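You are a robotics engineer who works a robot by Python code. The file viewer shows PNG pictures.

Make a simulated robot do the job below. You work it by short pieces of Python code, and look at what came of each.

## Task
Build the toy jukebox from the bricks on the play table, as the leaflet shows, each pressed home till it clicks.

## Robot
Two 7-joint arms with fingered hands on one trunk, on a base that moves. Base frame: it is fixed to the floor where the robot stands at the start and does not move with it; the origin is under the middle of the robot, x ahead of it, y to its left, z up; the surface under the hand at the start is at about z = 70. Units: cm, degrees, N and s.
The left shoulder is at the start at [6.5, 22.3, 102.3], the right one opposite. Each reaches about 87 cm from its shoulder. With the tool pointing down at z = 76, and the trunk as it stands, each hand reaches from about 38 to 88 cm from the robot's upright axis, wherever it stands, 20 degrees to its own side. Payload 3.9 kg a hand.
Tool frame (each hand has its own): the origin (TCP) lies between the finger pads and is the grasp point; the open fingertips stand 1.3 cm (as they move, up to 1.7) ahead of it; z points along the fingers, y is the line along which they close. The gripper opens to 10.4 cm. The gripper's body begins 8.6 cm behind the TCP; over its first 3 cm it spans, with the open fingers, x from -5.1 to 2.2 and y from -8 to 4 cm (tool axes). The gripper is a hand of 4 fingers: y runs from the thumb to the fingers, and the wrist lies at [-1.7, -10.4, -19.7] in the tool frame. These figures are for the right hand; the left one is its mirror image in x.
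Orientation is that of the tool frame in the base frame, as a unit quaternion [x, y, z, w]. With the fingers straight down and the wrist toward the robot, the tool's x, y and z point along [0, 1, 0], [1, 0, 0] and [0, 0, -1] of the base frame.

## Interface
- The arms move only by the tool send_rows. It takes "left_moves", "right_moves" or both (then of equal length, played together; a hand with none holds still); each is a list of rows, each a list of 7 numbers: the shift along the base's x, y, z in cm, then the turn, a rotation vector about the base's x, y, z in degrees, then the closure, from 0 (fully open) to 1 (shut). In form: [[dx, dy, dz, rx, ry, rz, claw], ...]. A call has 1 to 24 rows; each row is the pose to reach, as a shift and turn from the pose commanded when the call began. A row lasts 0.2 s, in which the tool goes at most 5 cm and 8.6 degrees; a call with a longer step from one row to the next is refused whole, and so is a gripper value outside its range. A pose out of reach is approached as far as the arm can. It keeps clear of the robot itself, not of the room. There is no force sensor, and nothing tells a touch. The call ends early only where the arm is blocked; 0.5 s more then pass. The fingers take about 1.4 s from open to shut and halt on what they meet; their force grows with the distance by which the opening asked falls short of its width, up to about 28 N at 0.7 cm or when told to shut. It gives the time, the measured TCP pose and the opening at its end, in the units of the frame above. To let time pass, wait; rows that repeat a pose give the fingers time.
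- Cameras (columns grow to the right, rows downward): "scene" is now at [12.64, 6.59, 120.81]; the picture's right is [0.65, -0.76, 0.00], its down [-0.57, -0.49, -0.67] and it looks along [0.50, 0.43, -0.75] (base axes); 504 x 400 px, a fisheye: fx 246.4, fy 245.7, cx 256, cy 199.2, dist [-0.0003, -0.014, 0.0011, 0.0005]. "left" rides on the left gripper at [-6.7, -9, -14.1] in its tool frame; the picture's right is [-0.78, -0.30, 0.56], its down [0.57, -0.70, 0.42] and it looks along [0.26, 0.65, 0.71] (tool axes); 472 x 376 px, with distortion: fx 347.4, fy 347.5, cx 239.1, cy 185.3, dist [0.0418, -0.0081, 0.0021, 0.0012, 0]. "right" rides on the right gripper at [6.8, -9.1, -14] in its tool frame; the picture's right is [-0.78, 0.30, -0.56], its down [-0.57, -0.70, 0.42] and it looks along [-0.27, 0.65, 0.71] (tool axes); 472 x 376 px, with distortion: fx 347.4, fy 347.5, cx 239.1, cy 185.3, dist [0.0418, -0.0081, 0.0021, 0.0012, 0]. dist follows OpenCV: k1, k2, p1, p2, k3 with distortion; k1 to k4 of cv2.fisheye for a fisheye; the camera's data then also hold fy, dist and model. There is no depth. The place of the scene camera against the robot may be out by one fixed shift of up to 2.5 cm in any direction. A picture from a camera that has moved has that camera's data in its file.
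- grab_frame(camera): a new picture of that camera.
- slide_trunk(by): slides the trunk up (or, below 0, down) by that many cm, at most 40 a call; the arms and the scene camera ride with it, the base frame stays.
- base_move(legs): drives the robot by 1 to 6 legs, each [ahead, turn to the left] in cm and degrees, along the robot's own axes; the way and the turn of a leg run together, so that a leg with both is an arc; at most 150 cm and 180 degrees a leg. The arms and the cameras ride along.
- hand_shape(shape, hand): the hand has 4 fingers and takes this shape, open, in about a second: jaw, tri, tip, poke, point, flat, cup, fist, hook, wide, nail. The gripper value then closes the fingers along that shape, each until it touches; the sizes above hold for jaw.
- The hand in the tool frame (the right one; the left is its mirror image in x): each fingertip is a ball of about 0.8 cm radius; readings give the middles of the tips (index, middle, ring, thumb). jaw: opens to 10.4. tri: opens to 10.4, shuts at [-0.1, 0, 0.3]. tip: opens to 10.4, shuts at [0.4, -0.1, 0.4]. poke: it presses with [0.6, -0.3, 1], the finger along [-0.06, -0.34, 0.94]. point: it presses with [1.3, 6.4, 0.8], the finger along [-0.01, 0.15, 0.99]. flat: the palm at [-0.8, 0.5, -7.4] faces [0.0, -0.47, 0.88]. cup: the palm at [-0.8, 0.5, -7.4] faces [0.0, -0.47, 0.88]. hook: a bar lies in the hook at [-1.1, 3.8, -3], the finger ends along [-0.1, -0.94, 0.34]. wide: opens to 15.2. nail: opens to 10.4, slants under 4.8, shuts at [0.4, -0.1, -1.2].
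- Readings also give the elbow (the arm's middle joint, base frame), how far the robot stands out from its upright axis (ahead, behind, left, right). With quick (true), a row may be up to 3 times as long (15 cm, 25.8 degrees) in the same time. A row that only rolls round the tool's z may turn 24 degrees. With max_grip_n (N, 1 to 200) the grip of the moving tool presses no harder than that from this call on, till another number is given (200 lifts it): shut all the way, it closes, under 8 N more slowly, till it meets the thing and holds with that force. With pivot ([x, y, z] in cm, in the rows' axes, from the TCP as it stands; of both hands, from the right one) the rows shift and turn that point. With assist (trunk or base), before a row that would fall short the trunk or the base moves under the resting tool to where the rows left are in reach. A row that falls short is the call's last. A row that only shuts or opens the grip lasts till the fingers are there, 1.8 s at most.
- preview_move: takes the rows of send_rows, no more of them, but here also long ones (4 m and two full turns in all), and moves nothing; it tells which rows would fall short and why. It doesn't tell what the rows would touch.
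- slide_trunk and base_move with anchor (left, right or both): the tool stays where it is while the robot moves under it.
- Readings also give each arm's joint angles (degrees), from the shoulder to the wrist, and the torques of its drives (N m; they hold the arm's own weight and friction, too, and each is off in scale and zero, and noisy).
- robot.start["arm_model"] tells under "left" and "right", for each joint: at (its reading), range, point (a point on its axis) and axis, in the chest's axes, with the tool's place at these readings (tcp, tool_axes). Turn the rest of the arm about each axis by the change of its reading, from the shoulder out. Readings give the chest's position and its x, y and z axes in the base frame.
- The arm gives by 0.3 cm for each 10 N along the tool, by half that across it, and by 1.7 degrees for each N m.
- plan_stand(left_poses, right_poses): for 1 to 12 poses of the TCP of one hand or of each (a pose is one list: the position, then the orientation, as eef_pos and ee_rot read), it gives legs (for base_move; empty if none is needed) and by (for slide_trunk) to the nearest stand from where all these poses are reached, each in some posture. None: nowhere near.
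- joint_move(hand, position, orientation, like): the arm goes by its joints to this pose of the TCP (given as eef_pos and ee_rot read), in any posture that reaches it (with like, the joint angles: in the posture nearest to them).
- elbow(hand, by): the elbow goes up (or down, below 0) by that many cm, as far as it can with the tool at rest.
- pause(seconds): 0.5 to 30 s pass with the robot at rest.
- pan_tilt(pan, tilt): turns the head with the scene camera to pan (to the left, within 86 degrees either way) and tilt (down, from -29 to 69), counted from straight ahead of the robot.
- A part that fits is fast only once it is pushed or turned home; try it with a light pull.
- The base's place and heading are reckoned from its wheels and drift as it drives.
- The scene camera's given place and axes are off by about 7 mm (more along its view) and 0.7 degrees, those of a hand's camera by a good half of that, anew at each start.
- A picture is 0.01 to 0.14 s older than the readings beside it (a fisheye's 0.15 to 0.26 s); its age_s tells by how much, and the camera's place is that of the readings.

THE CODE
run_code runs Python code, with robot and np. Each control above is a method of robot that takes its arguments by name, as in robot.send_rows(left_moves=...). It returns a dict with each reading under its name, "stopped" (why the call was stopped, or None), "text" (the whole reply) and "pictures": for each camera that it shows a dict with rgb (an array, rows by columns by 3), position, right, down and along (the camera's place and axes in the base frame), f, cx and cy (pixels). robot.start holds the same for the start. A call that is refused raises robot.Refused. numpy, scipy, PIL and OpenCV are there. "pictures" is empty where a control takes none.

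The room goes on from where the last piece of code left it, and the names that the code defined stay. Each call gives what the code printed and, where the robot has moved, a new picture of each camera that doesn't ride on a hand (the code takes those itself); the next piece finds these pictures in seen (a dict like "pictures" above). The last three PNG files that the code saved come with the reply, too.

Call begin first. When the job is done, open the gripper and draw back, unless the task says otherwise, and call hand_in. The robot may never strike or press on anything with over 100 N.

Request:
begin()

```text
The code runs in /workdir/runs/start0.
time: 0.0
left_eef_pos: [37.86, 50.05, 96.45]
left_ee_rot: [0.707, 0.707, 0.0, 0.001]
left_opening: 10.38
left_shape: jaw
left_fingertips: [[-1.21, 5.89, 0.3], [1.11, 6.02, 0.44], [3.54, 6.03, 0.02], [0.03, -6.01, 0.15]]
left_joint angles: [-14.7, 61.1, 55.5, 127.7, 79.3, -100.8, 10.5]
left_joint torques: [3.99, 11.77, 5.05, 0.33, -0.58, 0.8, -0.07]
left_elbow: [3.36, 48.82, 90.7]
right_eef_pos: [50.52, 1.64, 93.64]
right_ee_rot: [0.707, 0.707, 0.0, 0.0]
right_opening: 10.35
right_shape: jaw
right_fingertips: [[1.18, 5.93, 0.29], [-1.03, 6.04, 0.35], [-3.41, 5.86, 0.05], [0.11, -6.02, 0.07]]
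right_joint angles: [89.0, 48.3, -59.1, 106.0, -113.9, 93.1, -106.9]
right_joint torques: [16.03, 3.83, 8.79, -2.67, -0.01, -0.31, 0.03]
right_elbow: [35.24, -33.5, 108.96]
trunk travel left (down, up): [-47.5, 46.5]
robot x, y, heading: [0.23, 0.11, -0.0]
stands out: [58.2, 23.5, 55.5, 40.0]
chest position: [-0.12, -0.14, 102.33]
chest axes: [[1.0, 0.0, -0.0001], [0.0, 1.0, -0.0001], [0.0001, 0.0001, 1.0]]
head pan, tilt: [40.8, 48.2]
at 0 s; pictures: scene
```

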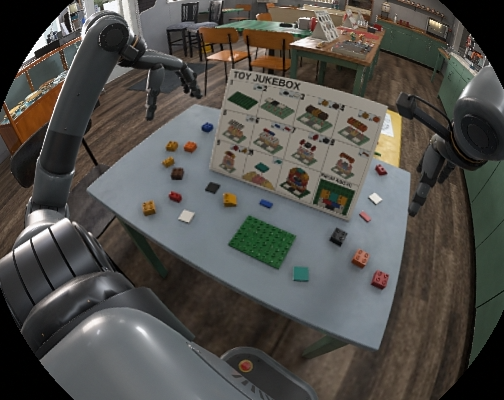

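```python
from PIL import Image
import cv2, json
print(robot.start.keys())
for k,v in robot.start.items():
    if k not in('pictures','text'): print(k, v)
print({k:(v if k!='rgb' else v.shape) for k,v in robot.start['pictures']['scene'].items()})
def save(img,name,s=2,crop=None):
    if crop is not None:
        x0,y0,x1,y1=crop; img=img[y0:y1,x0:x1]
    im=cv2.resize(np.ascontiguousarray(img),None,fx=s,fy=s,interpolation=cv2.INTER_CUBIC)
    Image.fromarray(im).save(name)
r=robot.grab_frame(camera='left'); print(r['text']); L=r['pictures']['left']
r=robot.grab_frame(camera='right'); R=r['pictures']['right']
save(L['rgb'],'l.png');save(R['rgb'],'r.png');save(robot.start['pictures']['scene']['rgb'],'s.png',4,(80,50,420,350))
print({k:(v if k!='rgb' else v.shape) for k,v in L.items()})
```

```text
dict_keys(['stopped', 'text', 'time', 'left_eef_pos', 'left_ee_rot', 'left_opening', 'left_shape', 'left_fingertips', 'left_joint angles', 'left_joint torques', 'left_elbow', 'right_eef_pos', 'right_ee_rot', 'right_opening', 'right_shape', 'right_fingertips', 'right_joint angles', 'right_joint torques', 'right_elbow', 'trunk travel left (down, up)', 'robot x, y, heading', 'stands out', 'chest position', 'chest axes', 'head pan, tilt', 'pictures', 'arm_model'])
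stopped None
time 0.0
left_eef_pos [37.86, 50.05, 96.45]
left_ee_rot [0.707, 0.707, 0.0, 0.001]
left_opening 10.38
left_shape jaw
left_fingertips [[-1.21, 5.89, 0.3], [1.11, 6.02, 0.44], [3.54, 6.03, 0.02], [0.03, -6.01, 0.15]]
left_joint angles [-14.7, 61.1, 55.5, 127.7, 79.3, -100.8, 10.5]
left_joint torques [3.99, 11.77, 5.05, 0.33, -0.58, 0.8, -0.07]
left_elbow [3.36, 48.82, 90.7]
right_eef_pos [50.52, 1.64, 93.64]
right_ee_rot [0.707, 0.707, 0.0, 0.0]
right_opening 10.35
right_shape jaw
right_fingertips [[1.18, 5.93, 0.29], [-1.03, 6.04, 0.35], [-3.41, 5.86, 0.05], [0.11, -6.02, 0.07]]
right_joint angles [89.0, 48.3, -59.1, 106.0, -113.9, 93.1, -106.9]
right_joint torques [16.03, 3.83, 8.79, -2.67, -0.01, -0.31, 0.03]
right_elbow [35.24, -33.5, 108.96]
trunk travel left (down, up) [-47.5, 46.5]
robot x, y, heading [0.23, 0.11, -0.0]
stands out [58.2, 23.5, 55.5, 40.0]
chest position [-0.12, -0.14, 102.33]
chest axes [[1.0, 0.0, -0.0001], [0.0, 1.0, -0.0001], [0.0001, 0.0001, 1.0]]
head pan, tilt [40.8, 48.2]
arm_model {'left': {'at': [-14.66, 61.07, 55.51, 127.74, 79.29, -100.77, 10.46], 'range': [[-66.0, 170.0], [-23.0, 147.0], [-147.0, 147.0], [2.0, 144.0], [-164.0, 164.0], [-115.0, 115.0], [-172.0, 172.0]], 'point': [[6.99, 15.34, 0.01], [6.47, 22.27, 0.07], [4.89, 29.8, -3.93], [3.26, 48.71, -11.57], [11.28, 49.62, -3.66], [27.45, 51.54, 13.95], [30.76, 51.54, 9.55]], 'axis': [[0.0, -0.9553, -0.2957], [0.9675, 0.0748, -0.2416], [0.1823, -0.8683, 0.4613], [0.6982, -0.216, -0.6826], [-0.6591, 0.1785, -0.7306], [-0.145, -0.9834, -0.1094], [-0.6018, -0.0001, 0.7986]], 'slides': [False, False, False, False, False, False, False], 'tcp': [37.89, 49.86, -5.71], 'tool_axes': [[0.0001, 1.0, 0.0001], [1.0, -0.0001, 0.0], [0.0, 0.0001, -1.0]]}, 'right': {'at': [89.01, 48.29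, -59.07, 106.0, -113.94, 93.13, -106.88], 'range': [[-66.0, 170.0], [-23.0, 147.0], [-147.0, 147.0], [2.0, 144.0], [-164.0, 164.0], [-115.0, 115.0], [-172.0, 172.0]], 'point': [[6.99, -15.37, 0.01], [9.04, -21.72, 1.93], [16.47, -26.04, 3.14], [35.14, -33.59, 6.74], [40.13, -23.89, 9.73], [40.03, 0.04, 11.24], [43.34, 0.04, 6.85]], 'axis': [[0.0, -0.9554, 0.2954], [-0.0171, -0.2953, -0.9552], [0.8561, -0.4979, 0.1386], [-0.2508, -0.1657, 0.9537], [0.1985, 0.9555, 0.2182], [-0.7642, 0.2903, -0.576], [0.6019, 0.0002, -0.7985]], 'slides': [False, False, False, False, False, False, False], 'tcp': [50.47, 1.72, -8.41], 'tool_axes': [[-0.0002, 1.0, 0.0], [1.0, 0.0002, 0.0002], [0.0002, 0.0, -1.0]]}}
{'position': array([ 12.64,   6.59, 120.81]), 'right': array([ 0.653 , -0.7574,  0.    ]), 'down': array([-0.5651, -0.4872, -0.6658]), 'along': array([ 0.5043,  0.4348, -0.7461]), 'f': 246.4, 'cx': 256.0, 'cy': 199.2, 'fy': 245.7, 'dist': array([-0.0003, -0.014 ,  0.0011,  0.0005]), 'model': 'fisheye', 'age_s': 0.164, 'rgb': (400, 504, 3)}
taken
{'position': array([ 28.82,  43.15, 110.53]), 'right': array([-0.2955, -0.7767, -0.5562]), 'down': array([-0.7009,  0.5718, -0.4262]), 'along': array([ 0.6491,  0.264 , -0.7134]), 'f': 347.4, 'cx': 239.1, 'cy': 185.3, 'fy': 347.5, 'dist': array([ 0.0418, -0.0081,  0.0021,  0.0012,  0.    ]), 'model': 'radial', 'age_s': 0.094, 'rgb': (376, 472, 3)}
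at 0 s; pictures: l.png, r.png, s.png
```

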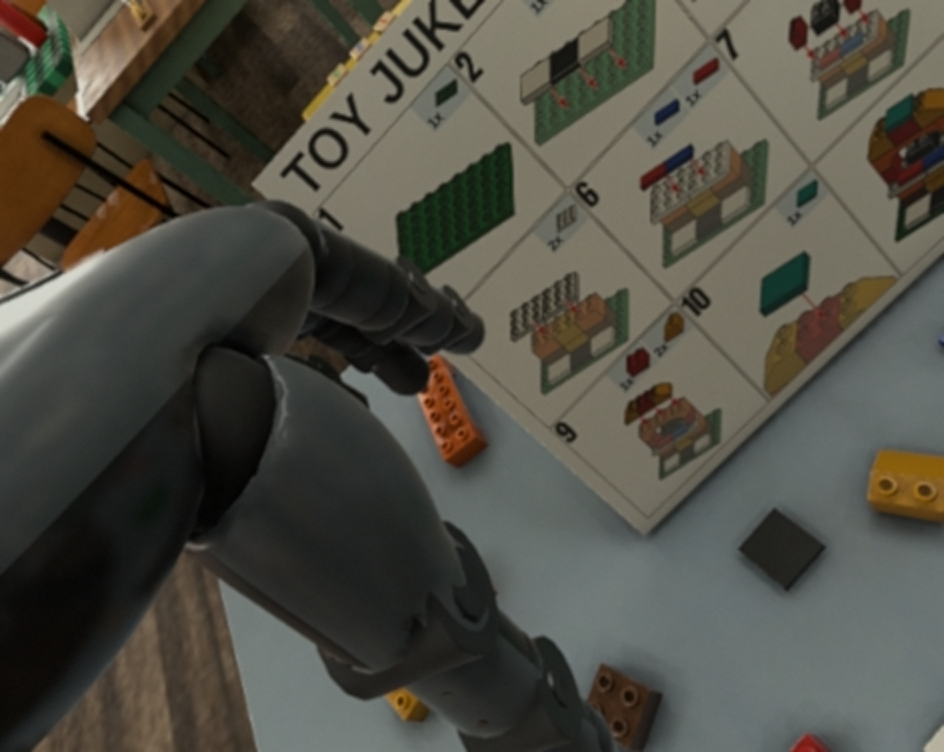

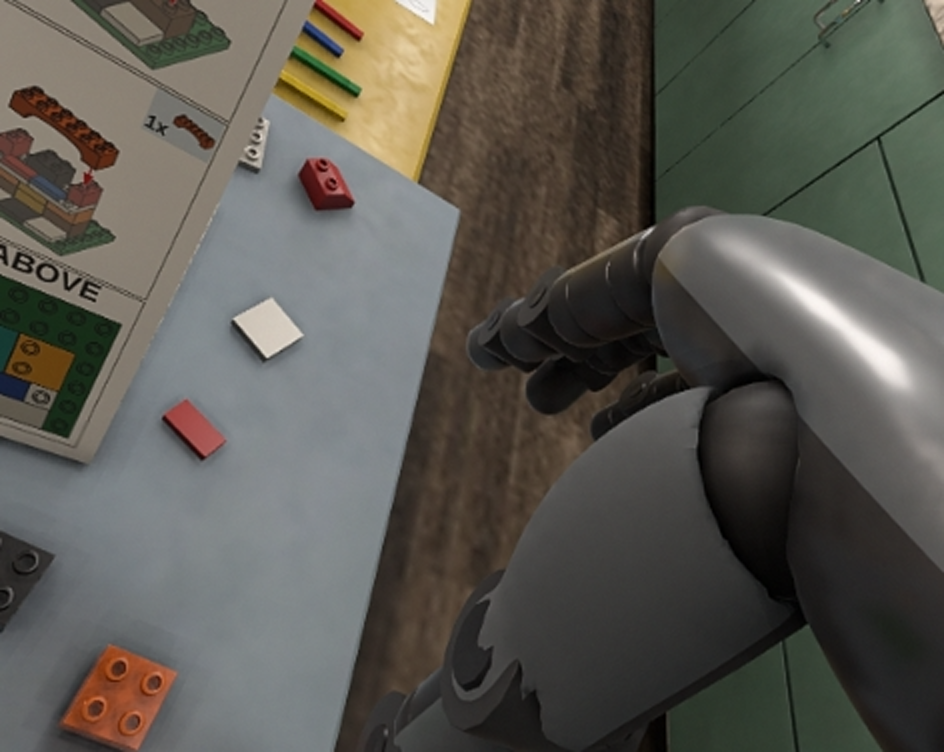

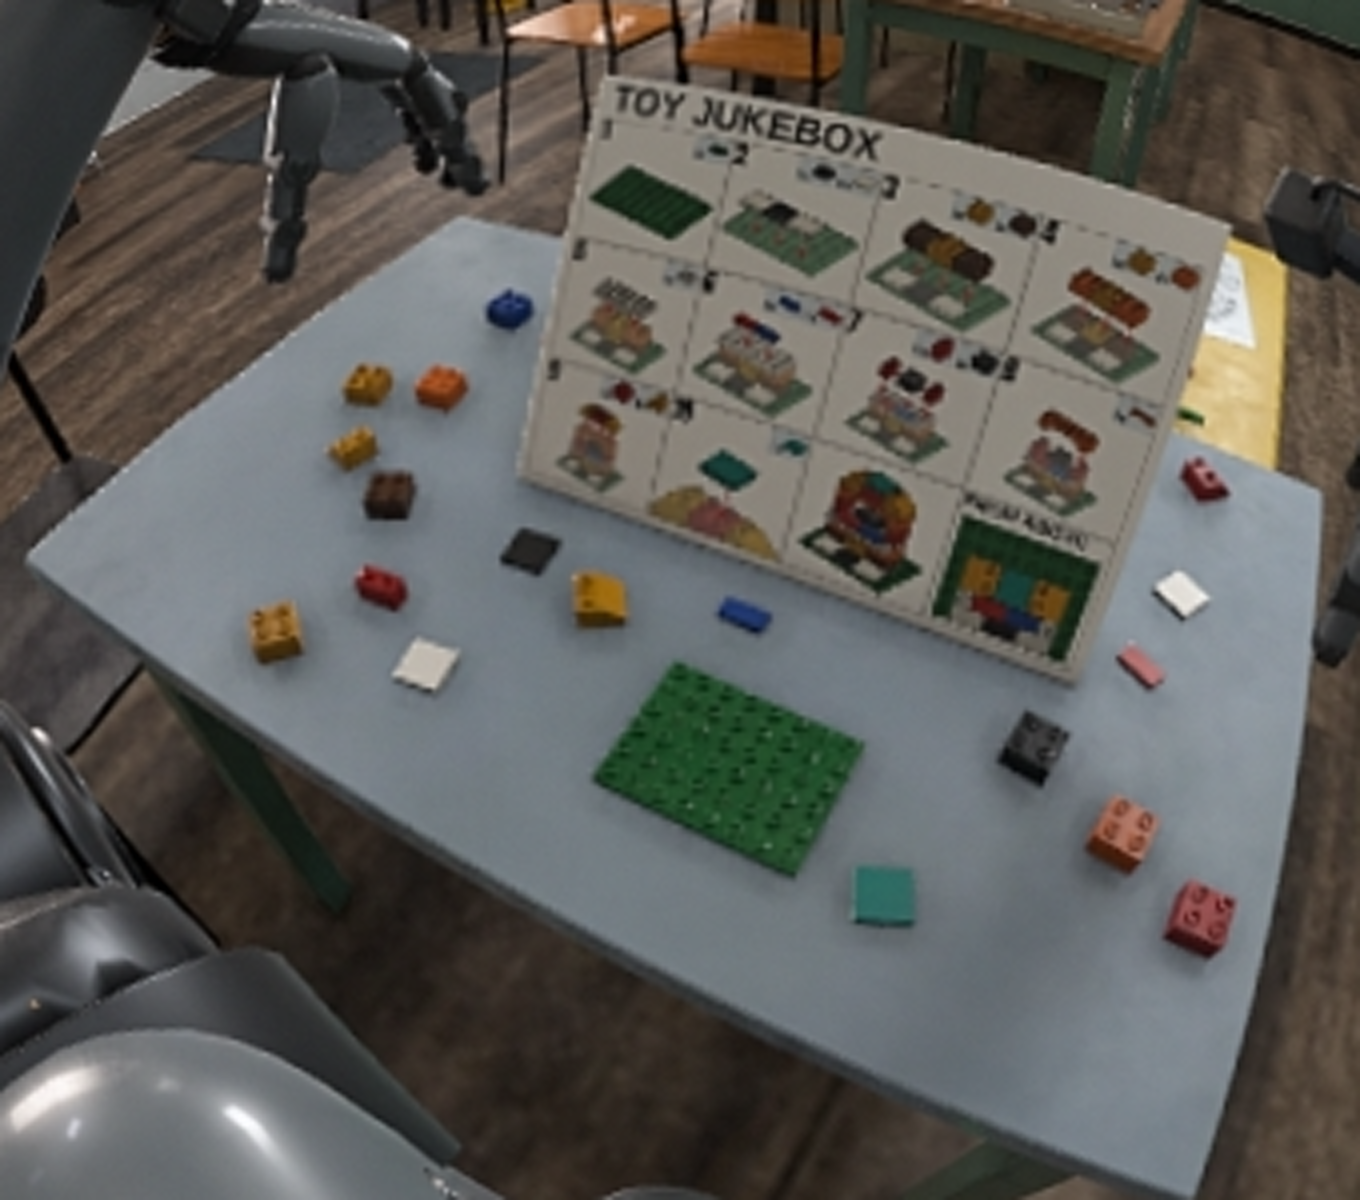

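```python
import time
from scipy.spatial.transform import Rotation as Rot
np.set_printoptions(precision=2,suppress=True,linewidth=160)
def Kof(c): return np.array([[c['f'],0,c['cx']],[0,c['fy'],c['cy']],[0,0,1.]])
def Rof(c):
    M=np.array([c['right'],c['down'],c['along']],float).T
    u,s,vt=np.linalg.svd(M); return u@vt
def rays(c,px):
    px=np.array(px,float).reshape(-1,1,2)
    if c['model']=='fisheye': n=cv2.fisheye.undistortPoints(px,Kof(c),np.array(c['dist'],float))
    else: n=cv2.undistortPoints(px,Kof(c),np.array(c['dist'],float))
    n=n.reshape(-1,2); d=np.c_[n,np.ones(len(n))]@Rof(c).T
    return d/np.linalg.norm(d,axis=1)[:,None]
def onz(c,px,z):
    d=rays(c,px); p=np.array(c['position'],float)
    return p+d*((z-p[2])/d[:,2])[:,None]
def proj(c,P):
    P=np.array(P,float).reshape(-1,3); X=(P-c['position'])@Rof(c)
    z=X[:,2]
    if c['model']=='fisheye':
        r=np.hypot(X[:,0],X[:,1]); th=np.arctan2(r,z); k=c['dist']
        td=th*(1+k[0]*th**2+k[1]*th**4+k[2]*th**6+k[3]*th**8); s=td/np.maximum(r,1e-9)
        x=X[:,0]*s;y=X[:,1]*s
    else:
        zz=np.where(z>1e-3,z,1e-3)
        a=X[:,0]/zz;b=X[:,1]/zz;r2=np.minimum(a*a+b*b,3.0);k1,k2,p1,p2,k3=c['dist']
        f=1+k1*r2+k2*r2**2+k3*r2**3
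        x=a*f+2*p1*a*b+p2*(r2+2*a*a); y=b*f+p1*(r2+2*b*b)+2*p2*a*b
    return np.c_[c['f']*x+c['cx'],c['fy']*y+c['cy']]
def tri(obs):
    A=np.zeros((3,3));b=np.zeros(3)
    for c,px in obs:
        d=rays(c,[px])[0];M=np.eye(3)-np.outer(d,d);A+=M;b+=M@c['position']
    P=np.linalg.solve(A,b)
    return P,[np.round(proj(c,P)[0]-px,1) for c,px in obs]
def warp(c,O,U,V,nu,nv):
    uu,vv=np.meshgrid(np.arange(nu),np.arange(nv))
    P=np.array(O)+uu.reshape(-1,1)*np.array(U)+vv.reshape(-1,1)*np.array(V)
    m=proj(c,P).reshape(nv,nu,2).astype(np.float32)
    return cv2.remap(np.ascontiguousarray(c['rgb']),m[...,0],m[...,1],cv2.INTER_CUBIC)
S0=robot.start['pictures']['scene']
def sp(x,y): return (80+x/4-0.4,50+y/4-0.4)
print('white tile',tri([(S0,sp(1181,594)),(R,(267/2,328/2))]))
print('pink tile',tri([(S0,sp(1141,665)),(R,(194/2,428/2))]))
print('table corner',tri([(S0,sp(1320,492)),(R,(459/2,210/2))]))
print('black tile',tri([(S0,sp(530,550)),(L,(782/2,547/2))]))
print('leaflet TL',tri([(S0,sp(606,77)),(L,(252/2,187/2))]))
print('leaflet BL',tri([(S0,sp(520,478)),(L,(648/2,532/2))]))
print('leaflet BR',tri([(S0,sp(1075,683)),(R,(87/2,461/2))]))
for n,p in dict(t1=(28,555),t2=(465,218),t3=(1320,492),t4=(1195,1195),p1=(677,662),p2=(864,743),p3=(795,876),p4=(595,776)).items(): print(n,onz(S0,[sp(*p)],70))
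```

```text
white tile (array([63.87,  8.91, 76.02]), [array([0.4, 0.2]), array([-0.9, -0.5])])
pink tile (array([57.52,  8.83, 74.68]), [array([0.4, 0.2]), array([-1. , -0.5])])
table corner (array([77.31,  3.49, 79.84]), [array([-0.6,  0. ]), array([1.4, 0.2])])
black tile (array([40.37, 45.74, 73.9 ]), [array([ 1.3, -0.8]), array([1.4, 4.3])])
leaflet TL (array([57.19, 54.13, 98.94]), [array([-1.,  4.]), array([-10.5, -10.5])])
leaflet BL (array([44.18, 51.04, 74.81]), [array([ 0.9, -0.6]), array([0.9, 2.9])])
leaflet BR (array([53.86, 11.73, 74.04]), [array([0.6, 0.4]), array([-2. , -1.1])])
t1 [[12.3  84.21 70.  ]]
t2 [[74.25 97.36 70.  ]]
t3 [[93.08  2.54 70.  ]]
t4 [[ 31.93 -10.57  70.  ]]
p1 [[41.52 33.96 70.  ]]
p2 [[44.27 20.9  70.  ]]
p3 [[34.31 18.6  70.  ]]
p4 [[31.73 31.85 70.  ]]
at 0 s; pictures: none, as the robot has not moved
```

```python
ST=dict(robot.start)
R0=Rot.from_matrix(np.array([[0,1,0],[1,0,0],[0,0,-1.]]).T)
CMD={h:[np.array(ST[h+'_eef_pos'],float),Rot.from_quat(ST[h+'_ee_rot']),0.0] for h in('left','right')}
def upd(r):
    for k,v in r.items():
        if k!='pictures': ST[k]=v
    return r
def meas(h): return np.array(ST[h+'_eef_pos'],float),Rot.from_quat(ST[h+'_ee_rot'])
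def resync(h):
    p,Rr=meas(h); CMD[h][0]=p;CMD[h][1]=Rr
def mkrows(h,p,Rr,g,step=4.0,astep=7.5,nmin=1):
    p0,R00,g0=CMD[h]
    dp=np.array(p,float)-p0; rv=np.degrees((Rr*R00.inv()).as_rotvec())
    n=int(max(nmin,np.ceil(np.linalg.norm(dp)/step),np.ceil(np.linalg.norm(rv)/astep)))
    return dp,rv,n
def move(h,p=None,Rr=None,g=None,step=4.0,astep=7.5,nmin=1,quiet=False,hold=0,**kw):
    p=CMD[h][0].copy() if p is None else np.array(p,float)
    Rr=CMD[h][1] if Rr is None else Rr
    g=CMD[h][2] if g is None else g
    while True:
        dp,rv,n=mkrows(h,p,Rr,g,step,astep,nmin)
        m=min(n,24-hold)
        rows=[list(dp*(i+1)/n)+list(rv*(i+1)/n)+[g] for i in range(m)]
        rows=[[float(x) for x in r] for r in rows]
        if m==n: rows+= [rows[-1]]*hold
        r=upd(robot.send_rows(**{h+'_moves':rows},**kw))
        CMD[h][0]=CMD[h][0]+dp*m/n; CMD[h][1]=Rot.from_rotvec(np.radians(rv*m/n))*CMD[h][1]; CMD[h][2]=g
        if r['stopped']:
            print('STOPPED',r['stopped']); print(r['text']); resync(h); return False
        if m==n: break
        nmin=1
    pm,Rm=meas(h)
    if not quiet: print(h,'at',pm,'err',pm-p,'rot err',np.degrees((Rm*Rr.inv()).as_rotvec()),'open',ST[h+'_opening'],'t',ST['time'])
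    return True
def preview(h,p,Rr):
    dp,rv,n=mkrows(h,p,Rr,0)
    r=robot.preview_move(**{h+'_moves':[[float(x) for x in list(dp)+list(rv)+[CMD[h][2]]]]}); return r['text']
PICS=[]
def grab(cam):
    r=robot.grab_frame(camera=cam); c=dict(r['pictures'][cam]); c['cam']=cam
    if cam!='scene': c['tp'],c['tR']=meas(cam)
    c['id']=len(PICS); PICS.append(c); return c
# nominal camera mounts from start data
MNT={}
for h,c in(('left',L),('right',R)):
    p,Rr=meas(h); MNT[h]=(Rr.inv().apply(c['position']-p),Rr.inv().as_matrix()@Rof(c)); print(MNT[h])
def Rz(a): return Rot.from_euler('z',a,degrees=True)
def tool_for_cam(h,C,Rt):
    return np.array(C)-Rt.apply(MNT[h][0])
def look_R(h,yaw,pitch,roll=0):
    return Rz(yaw)*Rot.from_euler('y',-pitch,degrees=True)*Rot.from_euler('x',roll,degrees=True)*R0
def look_pose(h,T,dist,Rt,px=(150,170)):
    d=np.array([(px[0]-239)/347,(px[1]-185)/347,1]);d/=np.linalg.norm(d)
    dw=Rt.apply(MNT[h][1]@d); C=np.array(T)-dw*dist
    return tool_for_cam(h,C,Rt),dw
BL=np.array([44.18,51.04,74.5]);BR=np.array([53.86,11.73,74.5]);TL=np.array([57.19,54.13,98.94])
U=(BR-BL)/np.linalg.norm(BR-BL);V=(TL-BL);V-=U*(V@U);V/=np.linalg.norm(V);N=np.cross(U,V);print(U,V,N)
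for uv in[(35,18),(25,18),(15,18),(5,18),(35,6),(20,6),(5,6)]:
    T=BL+U*uv[0]+V*uv[1]
    Rt=look_R('right',22,10)
    p,dw=look_pose('right',T,27,Rt)
    print(uv,p,dw,'tcp dist to leaflet',(p-BL)@N); print(preview('right',p,Rt))
```

```text
(array([ -6.92,  -9.02, -14.08]), array([[-0.78,  0.57,  0.26],
       [-0.3 , -0.7 ,  0.65],
       [ 0.56,  0.42,  0.71]]))
(array([  6.96,  -9.02, -14.26]), array([[-0.78, -0.57, -0.26],
       [ 0.3 , -0.7 ,  0.65],
       [-0.56,  0.42,  0.71]]))
[ 0.24 -0.97  0.  ] [0.47 0.11 0.88] [-0.85 -0.21  0.48]
(35, 18) [55.77 10.69 96.65] [ 0.68  0.23 -0.7 ] tcp dist to leaflet 9.226038240463996
every row is in reach
right fingertips at the last pose, as now bent (base frame): [[60.7, 14.1, 97.5], [61.7, 12.0, 97.5], [62.4, 9.7, 97.8], [50.3, 8.6, 95.7]]
(25, 18) [53.38 20.4  96.65] [ 0.68  0.23 -0.7 ] tcp dist to leaflet 9.226038240463998
every row is in reach
right fingertips at the last pose, as now bent (base frame): [[58.3, 23.8, 97.5], [59.3, 21.7, 97.5], [60.0, 19.4, 97.8], [47.9, 18.3, 95.7]]
(15, 18) [50.99 30.11 96.65] [ 0.68  0.23 -0.7 ] tcp dist to leaflet 9.226038240464
every row is in reach
right fingertips at the last pose, as now bent (base frame): [[55.9, 33.5, 97.5], [56.9, 31.4, 97.5], [57.7, 29.1, 97.8], [45.5, 28.0, 95.7]]
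(5, 18) [48.6  39.82 96.65] [ 0.68  0.23 -0.7 ] tcp dist to leaflet 9.226038240463996
right hand would fall short: row 1 (row 1: the arm would meet the robot's body; short by 6.3 cm and 4.0 degrees; no clear posture reaches the last pose from here; it does with the tool turned by [14.0, -6.0, 2.0] degrees about the base axes; with assist the robot looks for a place from which the rows are in reach)
right fingertips at the last pose, as now bent (base frame): [[53.6, 43.2, 97.5], [54.5, 41.1, 97.5], [55.3, 38.8, 97.8], [43.1, 37.7, 95.7]]
(35, 6) [50.18  9.31 86.13] [ 0.68  0.23 -0.7 ] tcp dist to leaflet 9.226038240463991
every row is in reach
right fingertips at the last pose, as now bent (base frame): [[55.1, 12.7, 87.0], [56.1, 10.6, 86.9], [56.8, 8.3, 87.3], [44.7, 7.2, 85.2]]
(20, 6) [46.59 23.87 86.13] [ 0.68  0.23 -0.7 ] tcp dist to leaflet 9.226038240463993
every row is in reach
right fingertips at the last pose, as now bent (base frame): [[51.5, 27.3, 87.0], [52.5, 25.2, 86.9], [53.3, 22.9, 87.3], [41.1, 21.8, 85.2]]
(5, 6) [43.   38.44 86.13] [ 0.68  0.23 -0.7 ] tcp dist to leaflet 9.226038240463993
right hand would fall short: row 1 (row 1: the arm would meet the robot's body; short by 3.7 cm and 2.0 degrees; no clear posture reaches the last pose from here; it does with the tool turned by [14.0, 6.0, 3.0] degrees about the base axes; with assist the robot looks for a place from which the rows are in reach)
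right fingertips at the last pose, as now bent (base frame): [[48.0, 41.8, 87.0], [48.9, 39.8, 86.9], [49.7, 37.5, 87.3], [37.5, 36.3, 85.2]]
at 0 s; pictures: scene
```

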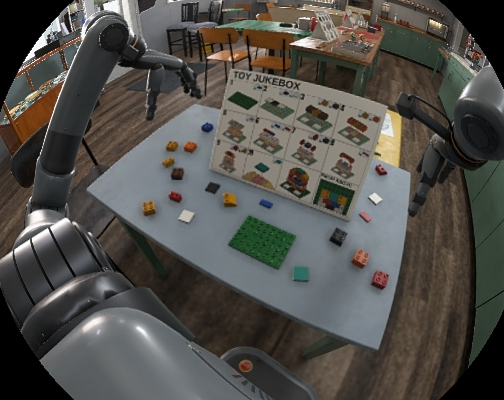

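```python
ims=[]
for pan,tilt in[(86,45),(-86,45),(0,60)]:
    upd(robot.pan_tilt(pan=pan,tilt=tilt)); robot.pause(seconds=0.5); c=grab('scene'); ims.append(c['rgb'])
save(np.hstack(ims[:2]),'a.png',1.6); save(ims[2],'b.png',2)
print(ST['text'])
```

```text
time: 7.5
left_eef_pos: [37.86, 50.05, 96.45]
left_ee_rot: [0.707, 0.707, 0.0, 0.001]
left_opening: 10.38
left_shape: jaw
left_fingertips: [[-1.21, 5.89, 0.3], [1.11, 6.02, 0.44], [3.54, 6.03, 0.02], [0.03, -6.01, 0.15]]
left_joint angles: [-14.7, 61.1, 55.5, 127.7, 79.3, -100.8, 10.5]
left_joint torques: [4.03, 11.79, 5.27, 0.4, -0.59, 0.78, -0.07]
left_elbow: [3.36, 48.82, 90.7]
right_eef_pos: [50.52, 1.64, 93.64]
right_ee_rot: [0.707, 0.707, 0.0, 0.0]
right_opening: 10.35
right_shape: jaw
right_fingertips: [[1.18, 5.93, 0.29], [-1.03, 6.04, 0.35], [-3.41, 5.86, 0.05], [0.11, -6.02, 0.07]]
right_joint angles: [89.0, 48.3, -59.1, 106.0, -113.9, 93.1, -106.9]
right_joint torques: [16.2, 4.15, 8.7, -2.49, 0.05, -0.38, 0.03]
right_elbow: [35.24, -33.5, 108.96]
trunk travel left (down, up): [-47.5, 46.5]
robot x, y, heading: [0.23, 0.11, -0.0]
stands out: [58.2, 23.5, 55.5, 40.0]
chest position: [-0.12, -0.14, 102.33]
chest axes: [[1.0, 0.0, -0.0001], [0.0, 1.0, -0.0001], [0.0001, 0.0001, 1.0]]
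head pan, tilt: [-0.1, 60.0]
at 8 s; pictures: scene, a.png, b.png
```

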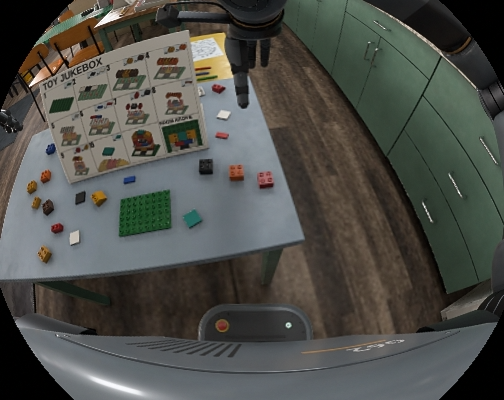

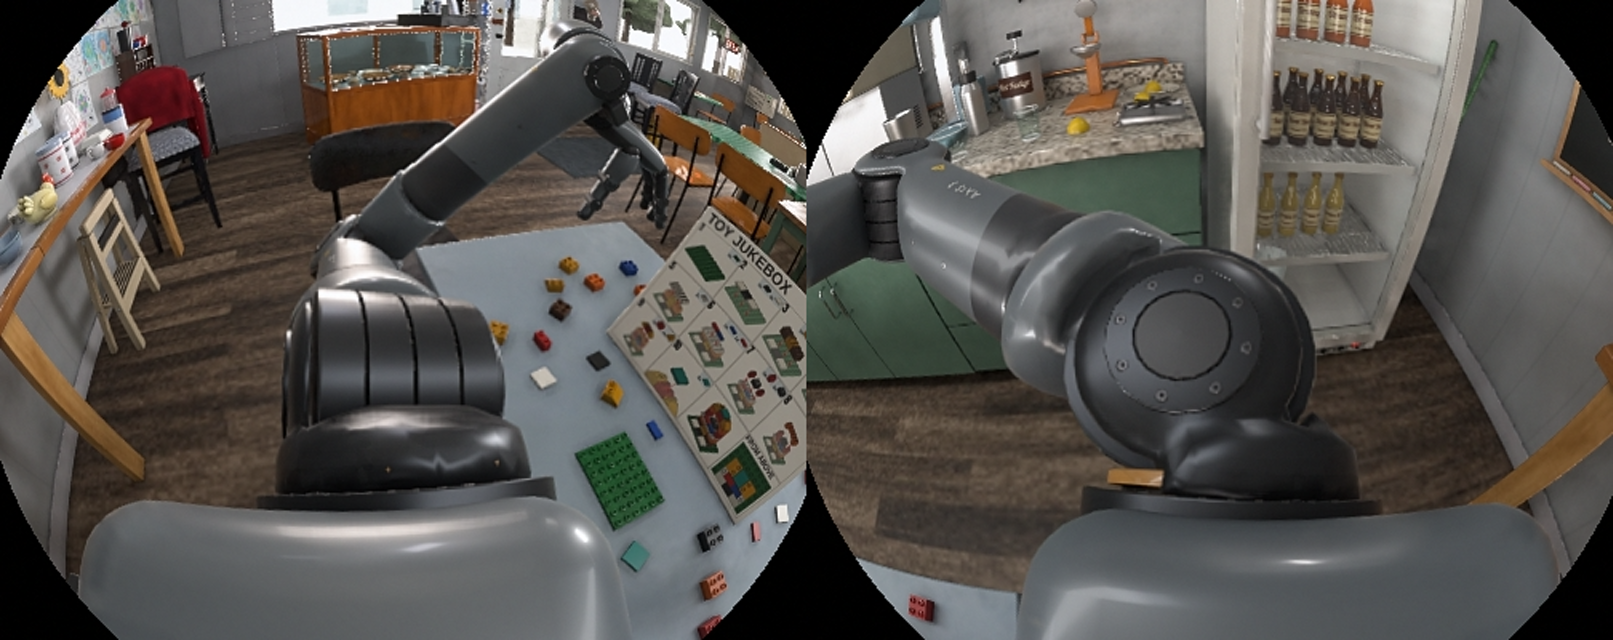

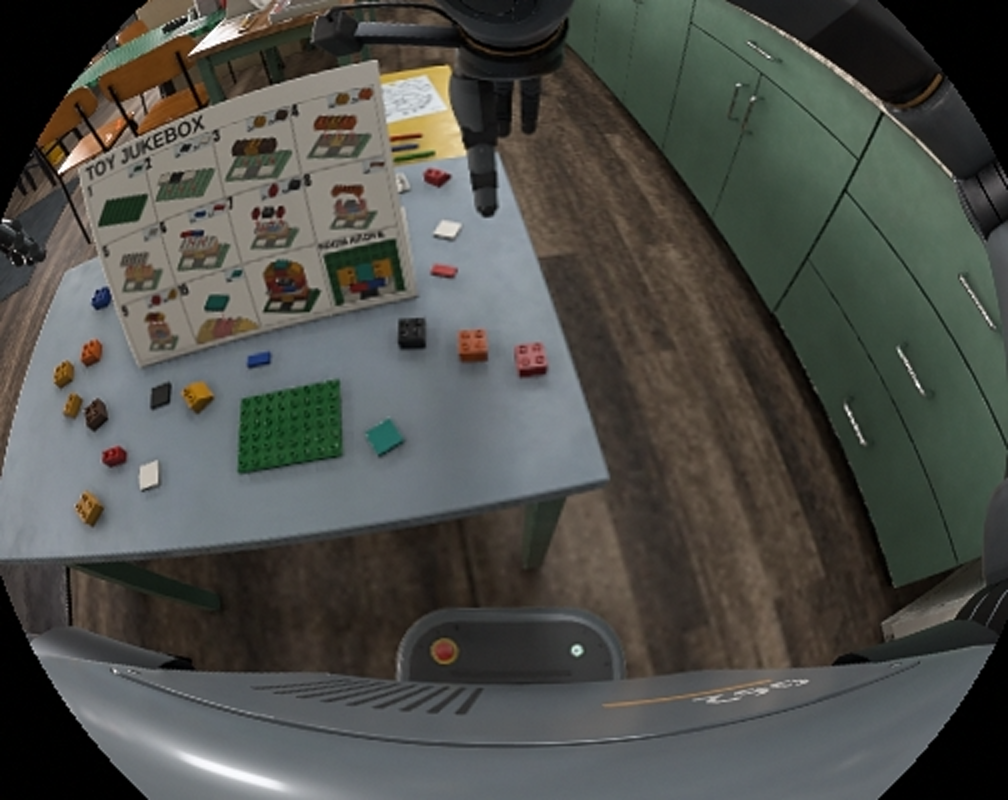

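```python
a,b,c3=PICS[-3:]
print(a['position'],b['position'],c3['position'])
print('leg foot',onz(a,[(137/1.6,478/1.6),(182/1.6,255/1.6),(130/1.6,350/1.6),(160/1.6,285/1.6)],0))
for z in(75,90,100): print('counter edge',z,onz(a,[(148/1.6,122/1.6),(2/1.6,305/1.6)],z))
print('wall base',onz(a,[(70/1.6,500/1.6),(85/1.6,360/1.6)],0),onz(b,[((1420-806)/1.6,300/1.6),((1510-806)/1.6,470/1.6),((1380-806)/1.6,345/1.6)],0))
print('cab',onz(c3,[(893/2,585/2),(775/2,310/2)],0))
print('base front',onz(c3,[(510/2,608/2)],25))
print('chair',onz(a,[(315/1.6,165/1.6),(450/1.6,130/1.6)],80))
for z in (74,): print(onz(c3,[(608/2,481/2),(0/2,553/2),(243/2,400/2),(340/2,379/2),(342/2,452/2),(239/2,470/2)],z))
```

```text
[  5.77  10.45 121.38] [  5.75 -10.43 121.38] [ 13.33   0.   118.91]
leg foot [[ -92.35   54.97    0.  ]
 [-119.98  195.86    0.  ]
 [-121.96  119.43    0.  ]
 [-123.89  167.99    0.  ]]
counter edge 75 [[-150.23  252.56   75.  ]
 [-111.54   71.01   75.  ]]
counter edge 90 [[-99.78 174.26  90.  ]
 [-73.6   51.42  90.  ]]
counter edge 100 [[-66.14 122.05 100.  ]
 [-48.31  38.37 100.  ]]
wall base [[-126.45   39.71   -0.  ]
 [-152.26  113.29    0.  ]] [[ -88.02 -151.89    0.  ]
 [-104.79  -56.79    0.  ]
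 [ -57.79 -120.16   -0.  ]]
cab [[  18.21 -111.89    0.  ]
 [ 117.88  -93.33    0.  ]]
base front [[22.37  0.34 25.  ]]
chair [[-12.97 113.2   80.  ]
 [ 28.76 140.57  80.  ]]
[[29.83 -9.43 74.  ]
 [13.43 74.14 74.  ]
 [39.05 31.41 74.  ]
 [41.76 19.27 74.  ]
 [32.83 17.51 74.  ]
 [30.28 29.55 74.  ]]
at 8 s; pictures: none, as the robot has not moved
```

```python
r=upd(robot.slide_trunk(by=16)); print(r['stopped'],ST['left_eef_pos'],ST['right_eef_pos'])
r=upd(robot.base_move(legs=[[0,-55],[-17.8,0],[0,67]])); print(r['text'])
upd(robot.pan_tilt(pan=0,tilt=50))
for h in CMD: resync(h)
robot.pause(seconds=0.5)
c=grab('scene'); save(c['rgb'],'a.png',3)
```

```text
None [37.99, 49.83, 112.4] [50.6, 1.78, 109.73]
time: 17.6
left_eef_pos: [16.44, 71.66, 112.58]
left_ee_rot: [0.63, 0.776, 0.001, 0.0]
left_opening: 10.38
left_shape: jaw
left_fingertips: [[-1.21, 5.89, 0.3], [1.11, 6.02, 0.44], [3.54, 6.03, 0.02], [0.03, -6.01, 0.15]]
left_joint angles: [-14.7, 61.2, 55.6, 127.7, 79.4, -100.8, 10.5]
left_joint torques: [4.13, 12.19, 4.91, 0.11, -0.67, 0.85, -0.11]
left_elbow: [-17.19, 63.57, 106.76]
right_eef_pos: [38.65, 27.27, 109.77]
right_ee_rot: [0.63, 0.776, 0.001, 0.0]
right_opening: 10.38
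right_shape: jaw
right_fingertips: [[1.18, 5.93, 0.29], [-1.03, 6.04, 0.35], [-3.52, 5.94, -0.01], [0.11, -6.02, 0.07]]
right_joint angles: [89.1, 48.3, -59.1, 105.9, -113.8, 93.2, -106.9]
right_joint torques: [16.06, 4.39, 8.83, -2.21, 0.08, -0.44, 0.06]
right_elbow: [30.81, -10.27, 124.91]
trunk travel left (down, up): [-63.4, 30.6]
robot x, y, heading: [-10.01, 15.22, 12.1]
stands out: [58.2, 24.1, 55.5, 40.0]
chest position: [-10.22, 15.13, 118.12]
chest axes: [[0.9783, 0.207, -0.0002], [-0.207, 0.9783, 0.0001], [0.0002, 0.0, 1.0]]
head pan, tilt: [-0.1, 60.0]
at 19 s; pictures: scene, a.png
```

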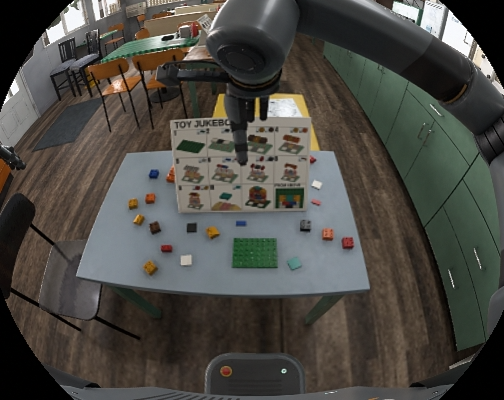

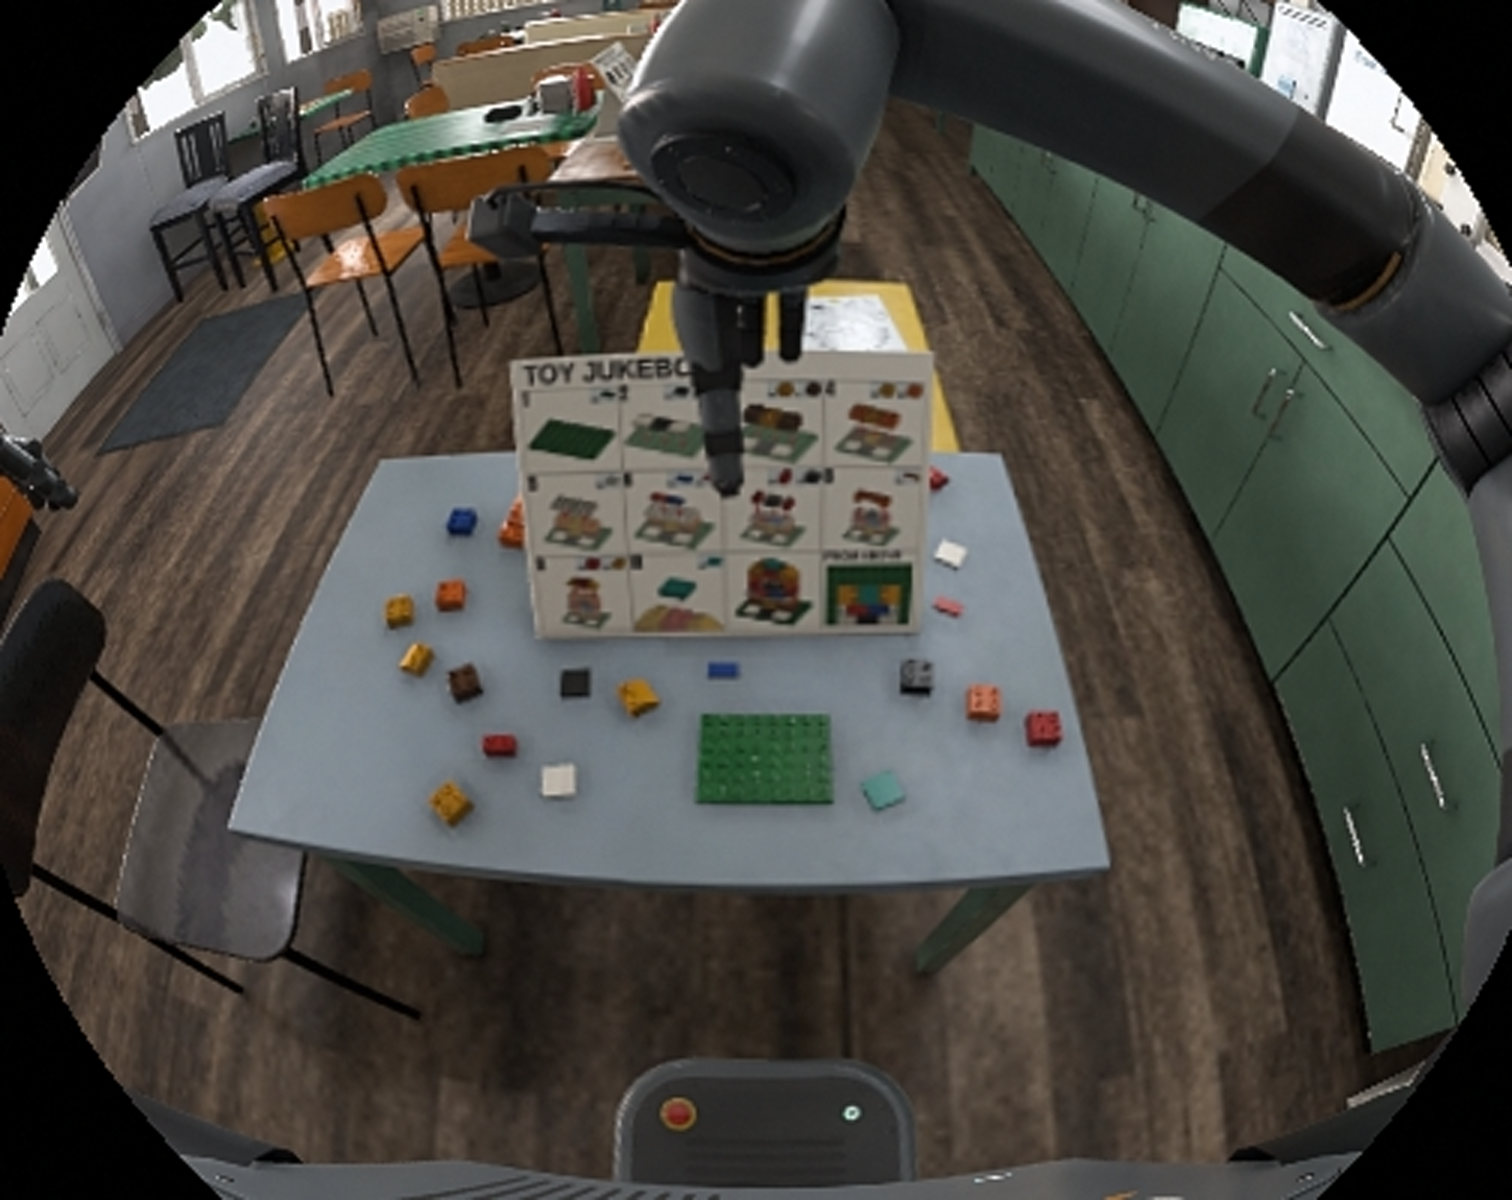

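```python
r=upd(robot.hand_shape(shape='fist',hand='right'))
def Rw(yaw,pitch=0,roll=0): return look_R('right',yaw,pitch,roll)
def mosaic(ims,name,s=1.5,cols=2):
    ims=list(ims)
    while len(ims)%cols: ims.append(np.zeros_like(ims[0]))
    save(np.vstack([np.hstack(ims[i:i+cols]) for i in range(0,len(ims),cols)]),name,s)
v=[]
for p,Rt in[([38.6,27.3,109.8],Rw(34,5)),([42,12,109.8],Rw(34,5)),([34,40,109.8],Rw(34,5))]:
    print(preview('right',p,Rt)[:200])
    if move('right',p,Rt,g=1): v.append(grab('right'))
for i,c in enumerate(v): save(c['rgb'],f'v{i}.png',2.5); print(c['id'])
```

```text
every row is in reach
right fingertips at the last pose, as now bent (base frame): [[37.3, 27.3, 115.0], [38.3, 25.7, 114.9], [39.1, 23.9, 115.7], [38.8, 30.2, 111.9]]
right at [ 38.75  27.32 109.9 ] err [0.15 0.02 0.1 ] rot err [-0.03 -0.18  0.09] open 0.03 t 22.3
every row is in reach
right fingertips at the last pose, as now bent (base frame): [[40.8, 12.1, 115.3], [41.7, 10.4, 115.4], [42.6, 8.7, 116.0], [42.1, 14.5, 111.8]]
right at [ 42.07  11.99 109.85] err [ 0.07 -0.01  0.05] rot err [-0.28  0.08 -0.01] open 0.03 t 23.6
every row is in reach
right fingertips at the last pose, as now bent (base frame): [[32.8, 40.1, 115.3], [33.7, 38.4, 115.4], [34.6, 36.7, 116.0], [34.1, 42.5, 111.8]]
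right at [ 34.17  40.01 110.02] err [0.17 0.01 0.22] rot err [-0.34 -0.02 -0.02] open 0.03 t 26.4
4
5
6
at 26 s; pictures: scene, v0.png, v1.png, v2.png
```

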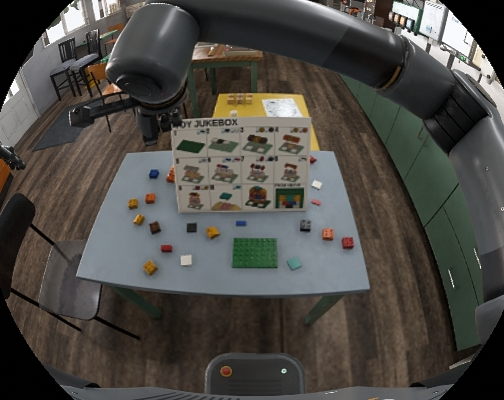

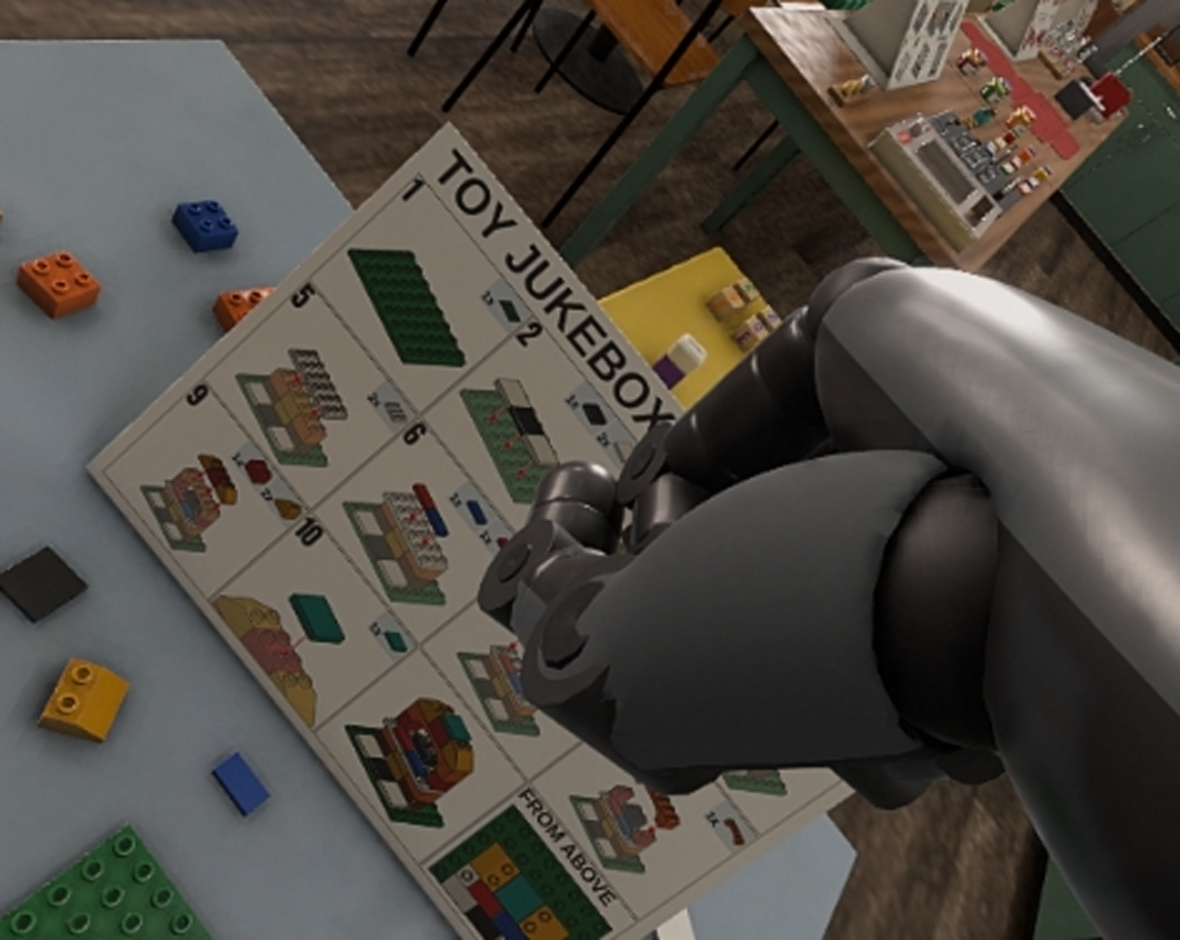

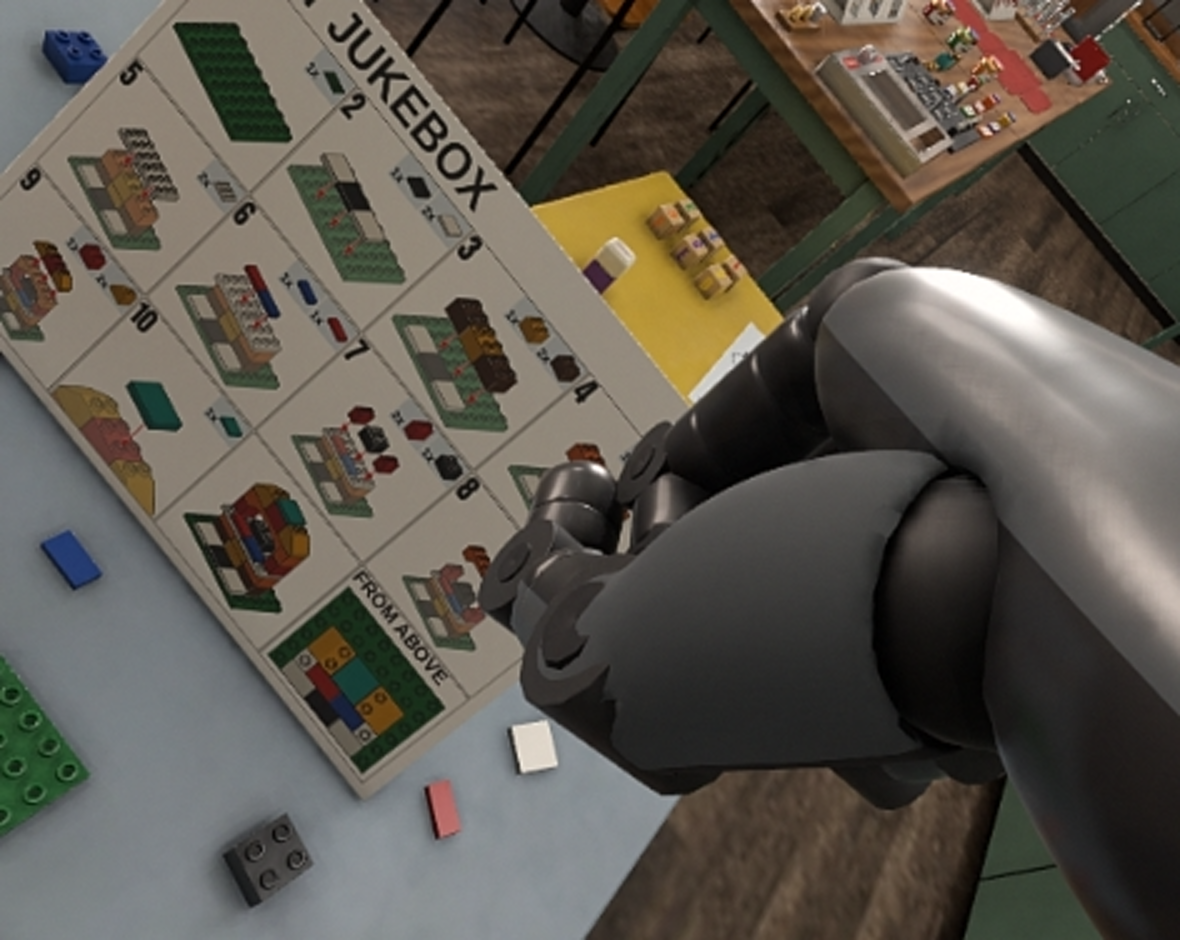

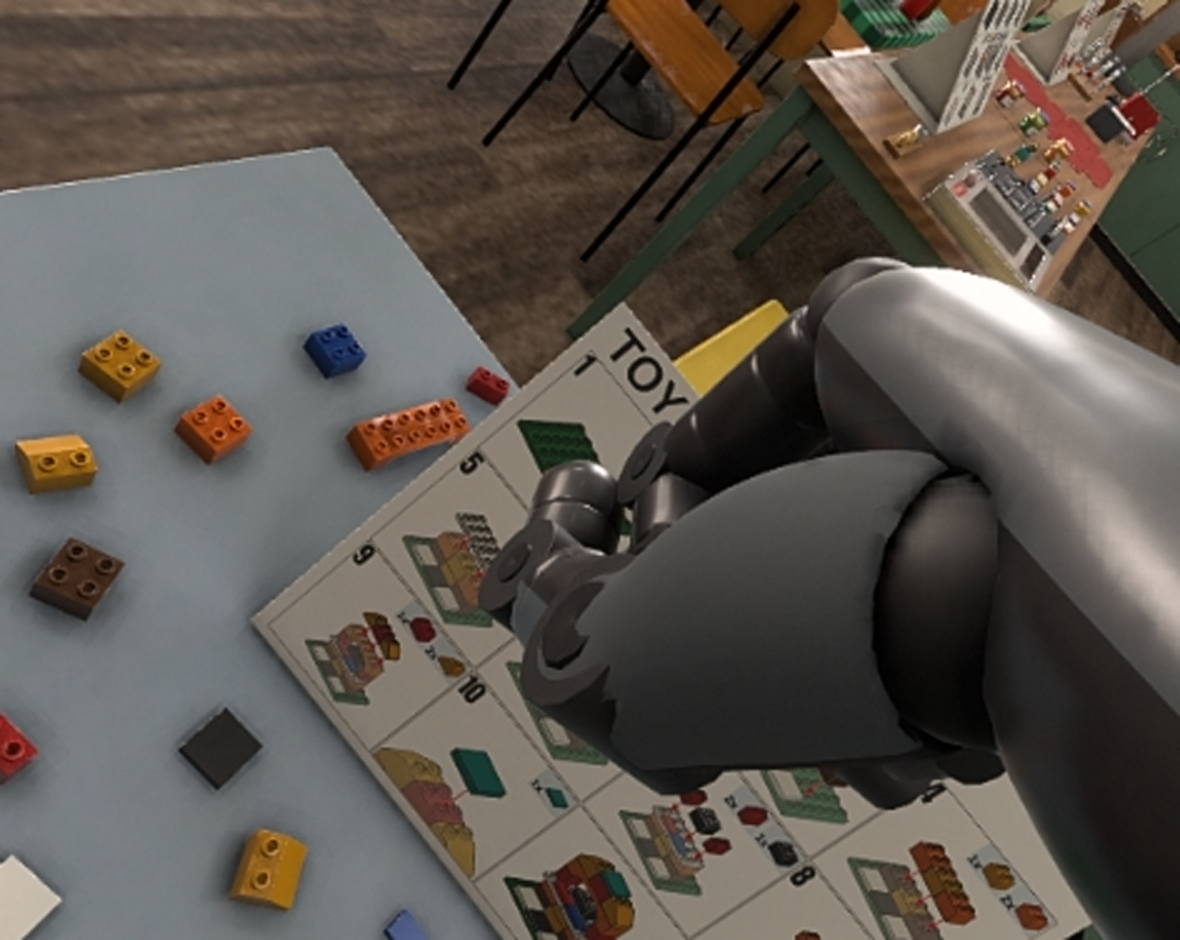

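```python
def q(x,y,s=2.5): return ((x+0.5)/s-0.5,(y+0.5)/s-0.5)
v0,v1,v2=v
TL,e=tri([(v0,q(449,122)),(v2,q(623,302))]);print(TL,e)
BL,e=tri([(v0,q(86,467)),(v2,q(250,620))]);print(BL,e)
print('tablecorner',tri([(v0,q(221,41)),(v2,q(331,148))]))
print('black tile',tri([(v0,q(40,583)),(v2,q(220,747))]))
print('blue tile',tri([(v0,q(241,784)),(v1,q(71,559))]))
print('BR',onz(v1,[q(364,800)],74))
print('cellcorner 2/6',tri([(v0,q(423,413)),(v1,q(253,192))]))
print('cellcorner 10/11',tri([(v0,q(415,650)),(v1,q(254,432)),(v2,q(579,802))]))
print('cellcorner 8/12',tri([(v0,q(527,779)),(v1,q(362,562))]))
```

```text
[60.19 55.26 96.56] [array([ 0.2, -0.2]), array([-0.2,  0.2])]
[45.76 52.13 70.3 ] [array([-0.3,  0.2]), array([ 0.3, -0.3])]
tablecorner (array([72.32, 91.48, 69.5 ]), [array([ 0.2, -0.2]), array([-0.2,  0.2])])
black tile (array([41.16, 45.9 , 70.15]), [array([-0.3,  0.3]), array([ 0.3, -0.3])])
blue tile (array([45.87, 30.97, 70.99]), [array([ 0.4, -0.4]), array([-0.5,  0.3])])
BR [[53.31 11.32 74.  ]]
cellcorner 2/6 (array([57.03, 43.4 , 86.65]), [array([ 0.4, -0.3]), array([-0.5,  0.3])])
cellcorner 10/11 (array([54.69, 32.58, 78.69]), [array([ 1. , -1.2]), array([-1. ,  0.8]), array([0. , 0.3])])
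cellcorner 8/12 (array([56.93, 22.98, 78.98]), [array([ 0.4, -0.3]), array([-0.4,  0.3])])
at 26 s; pictures: none, as the robot has not moved
```

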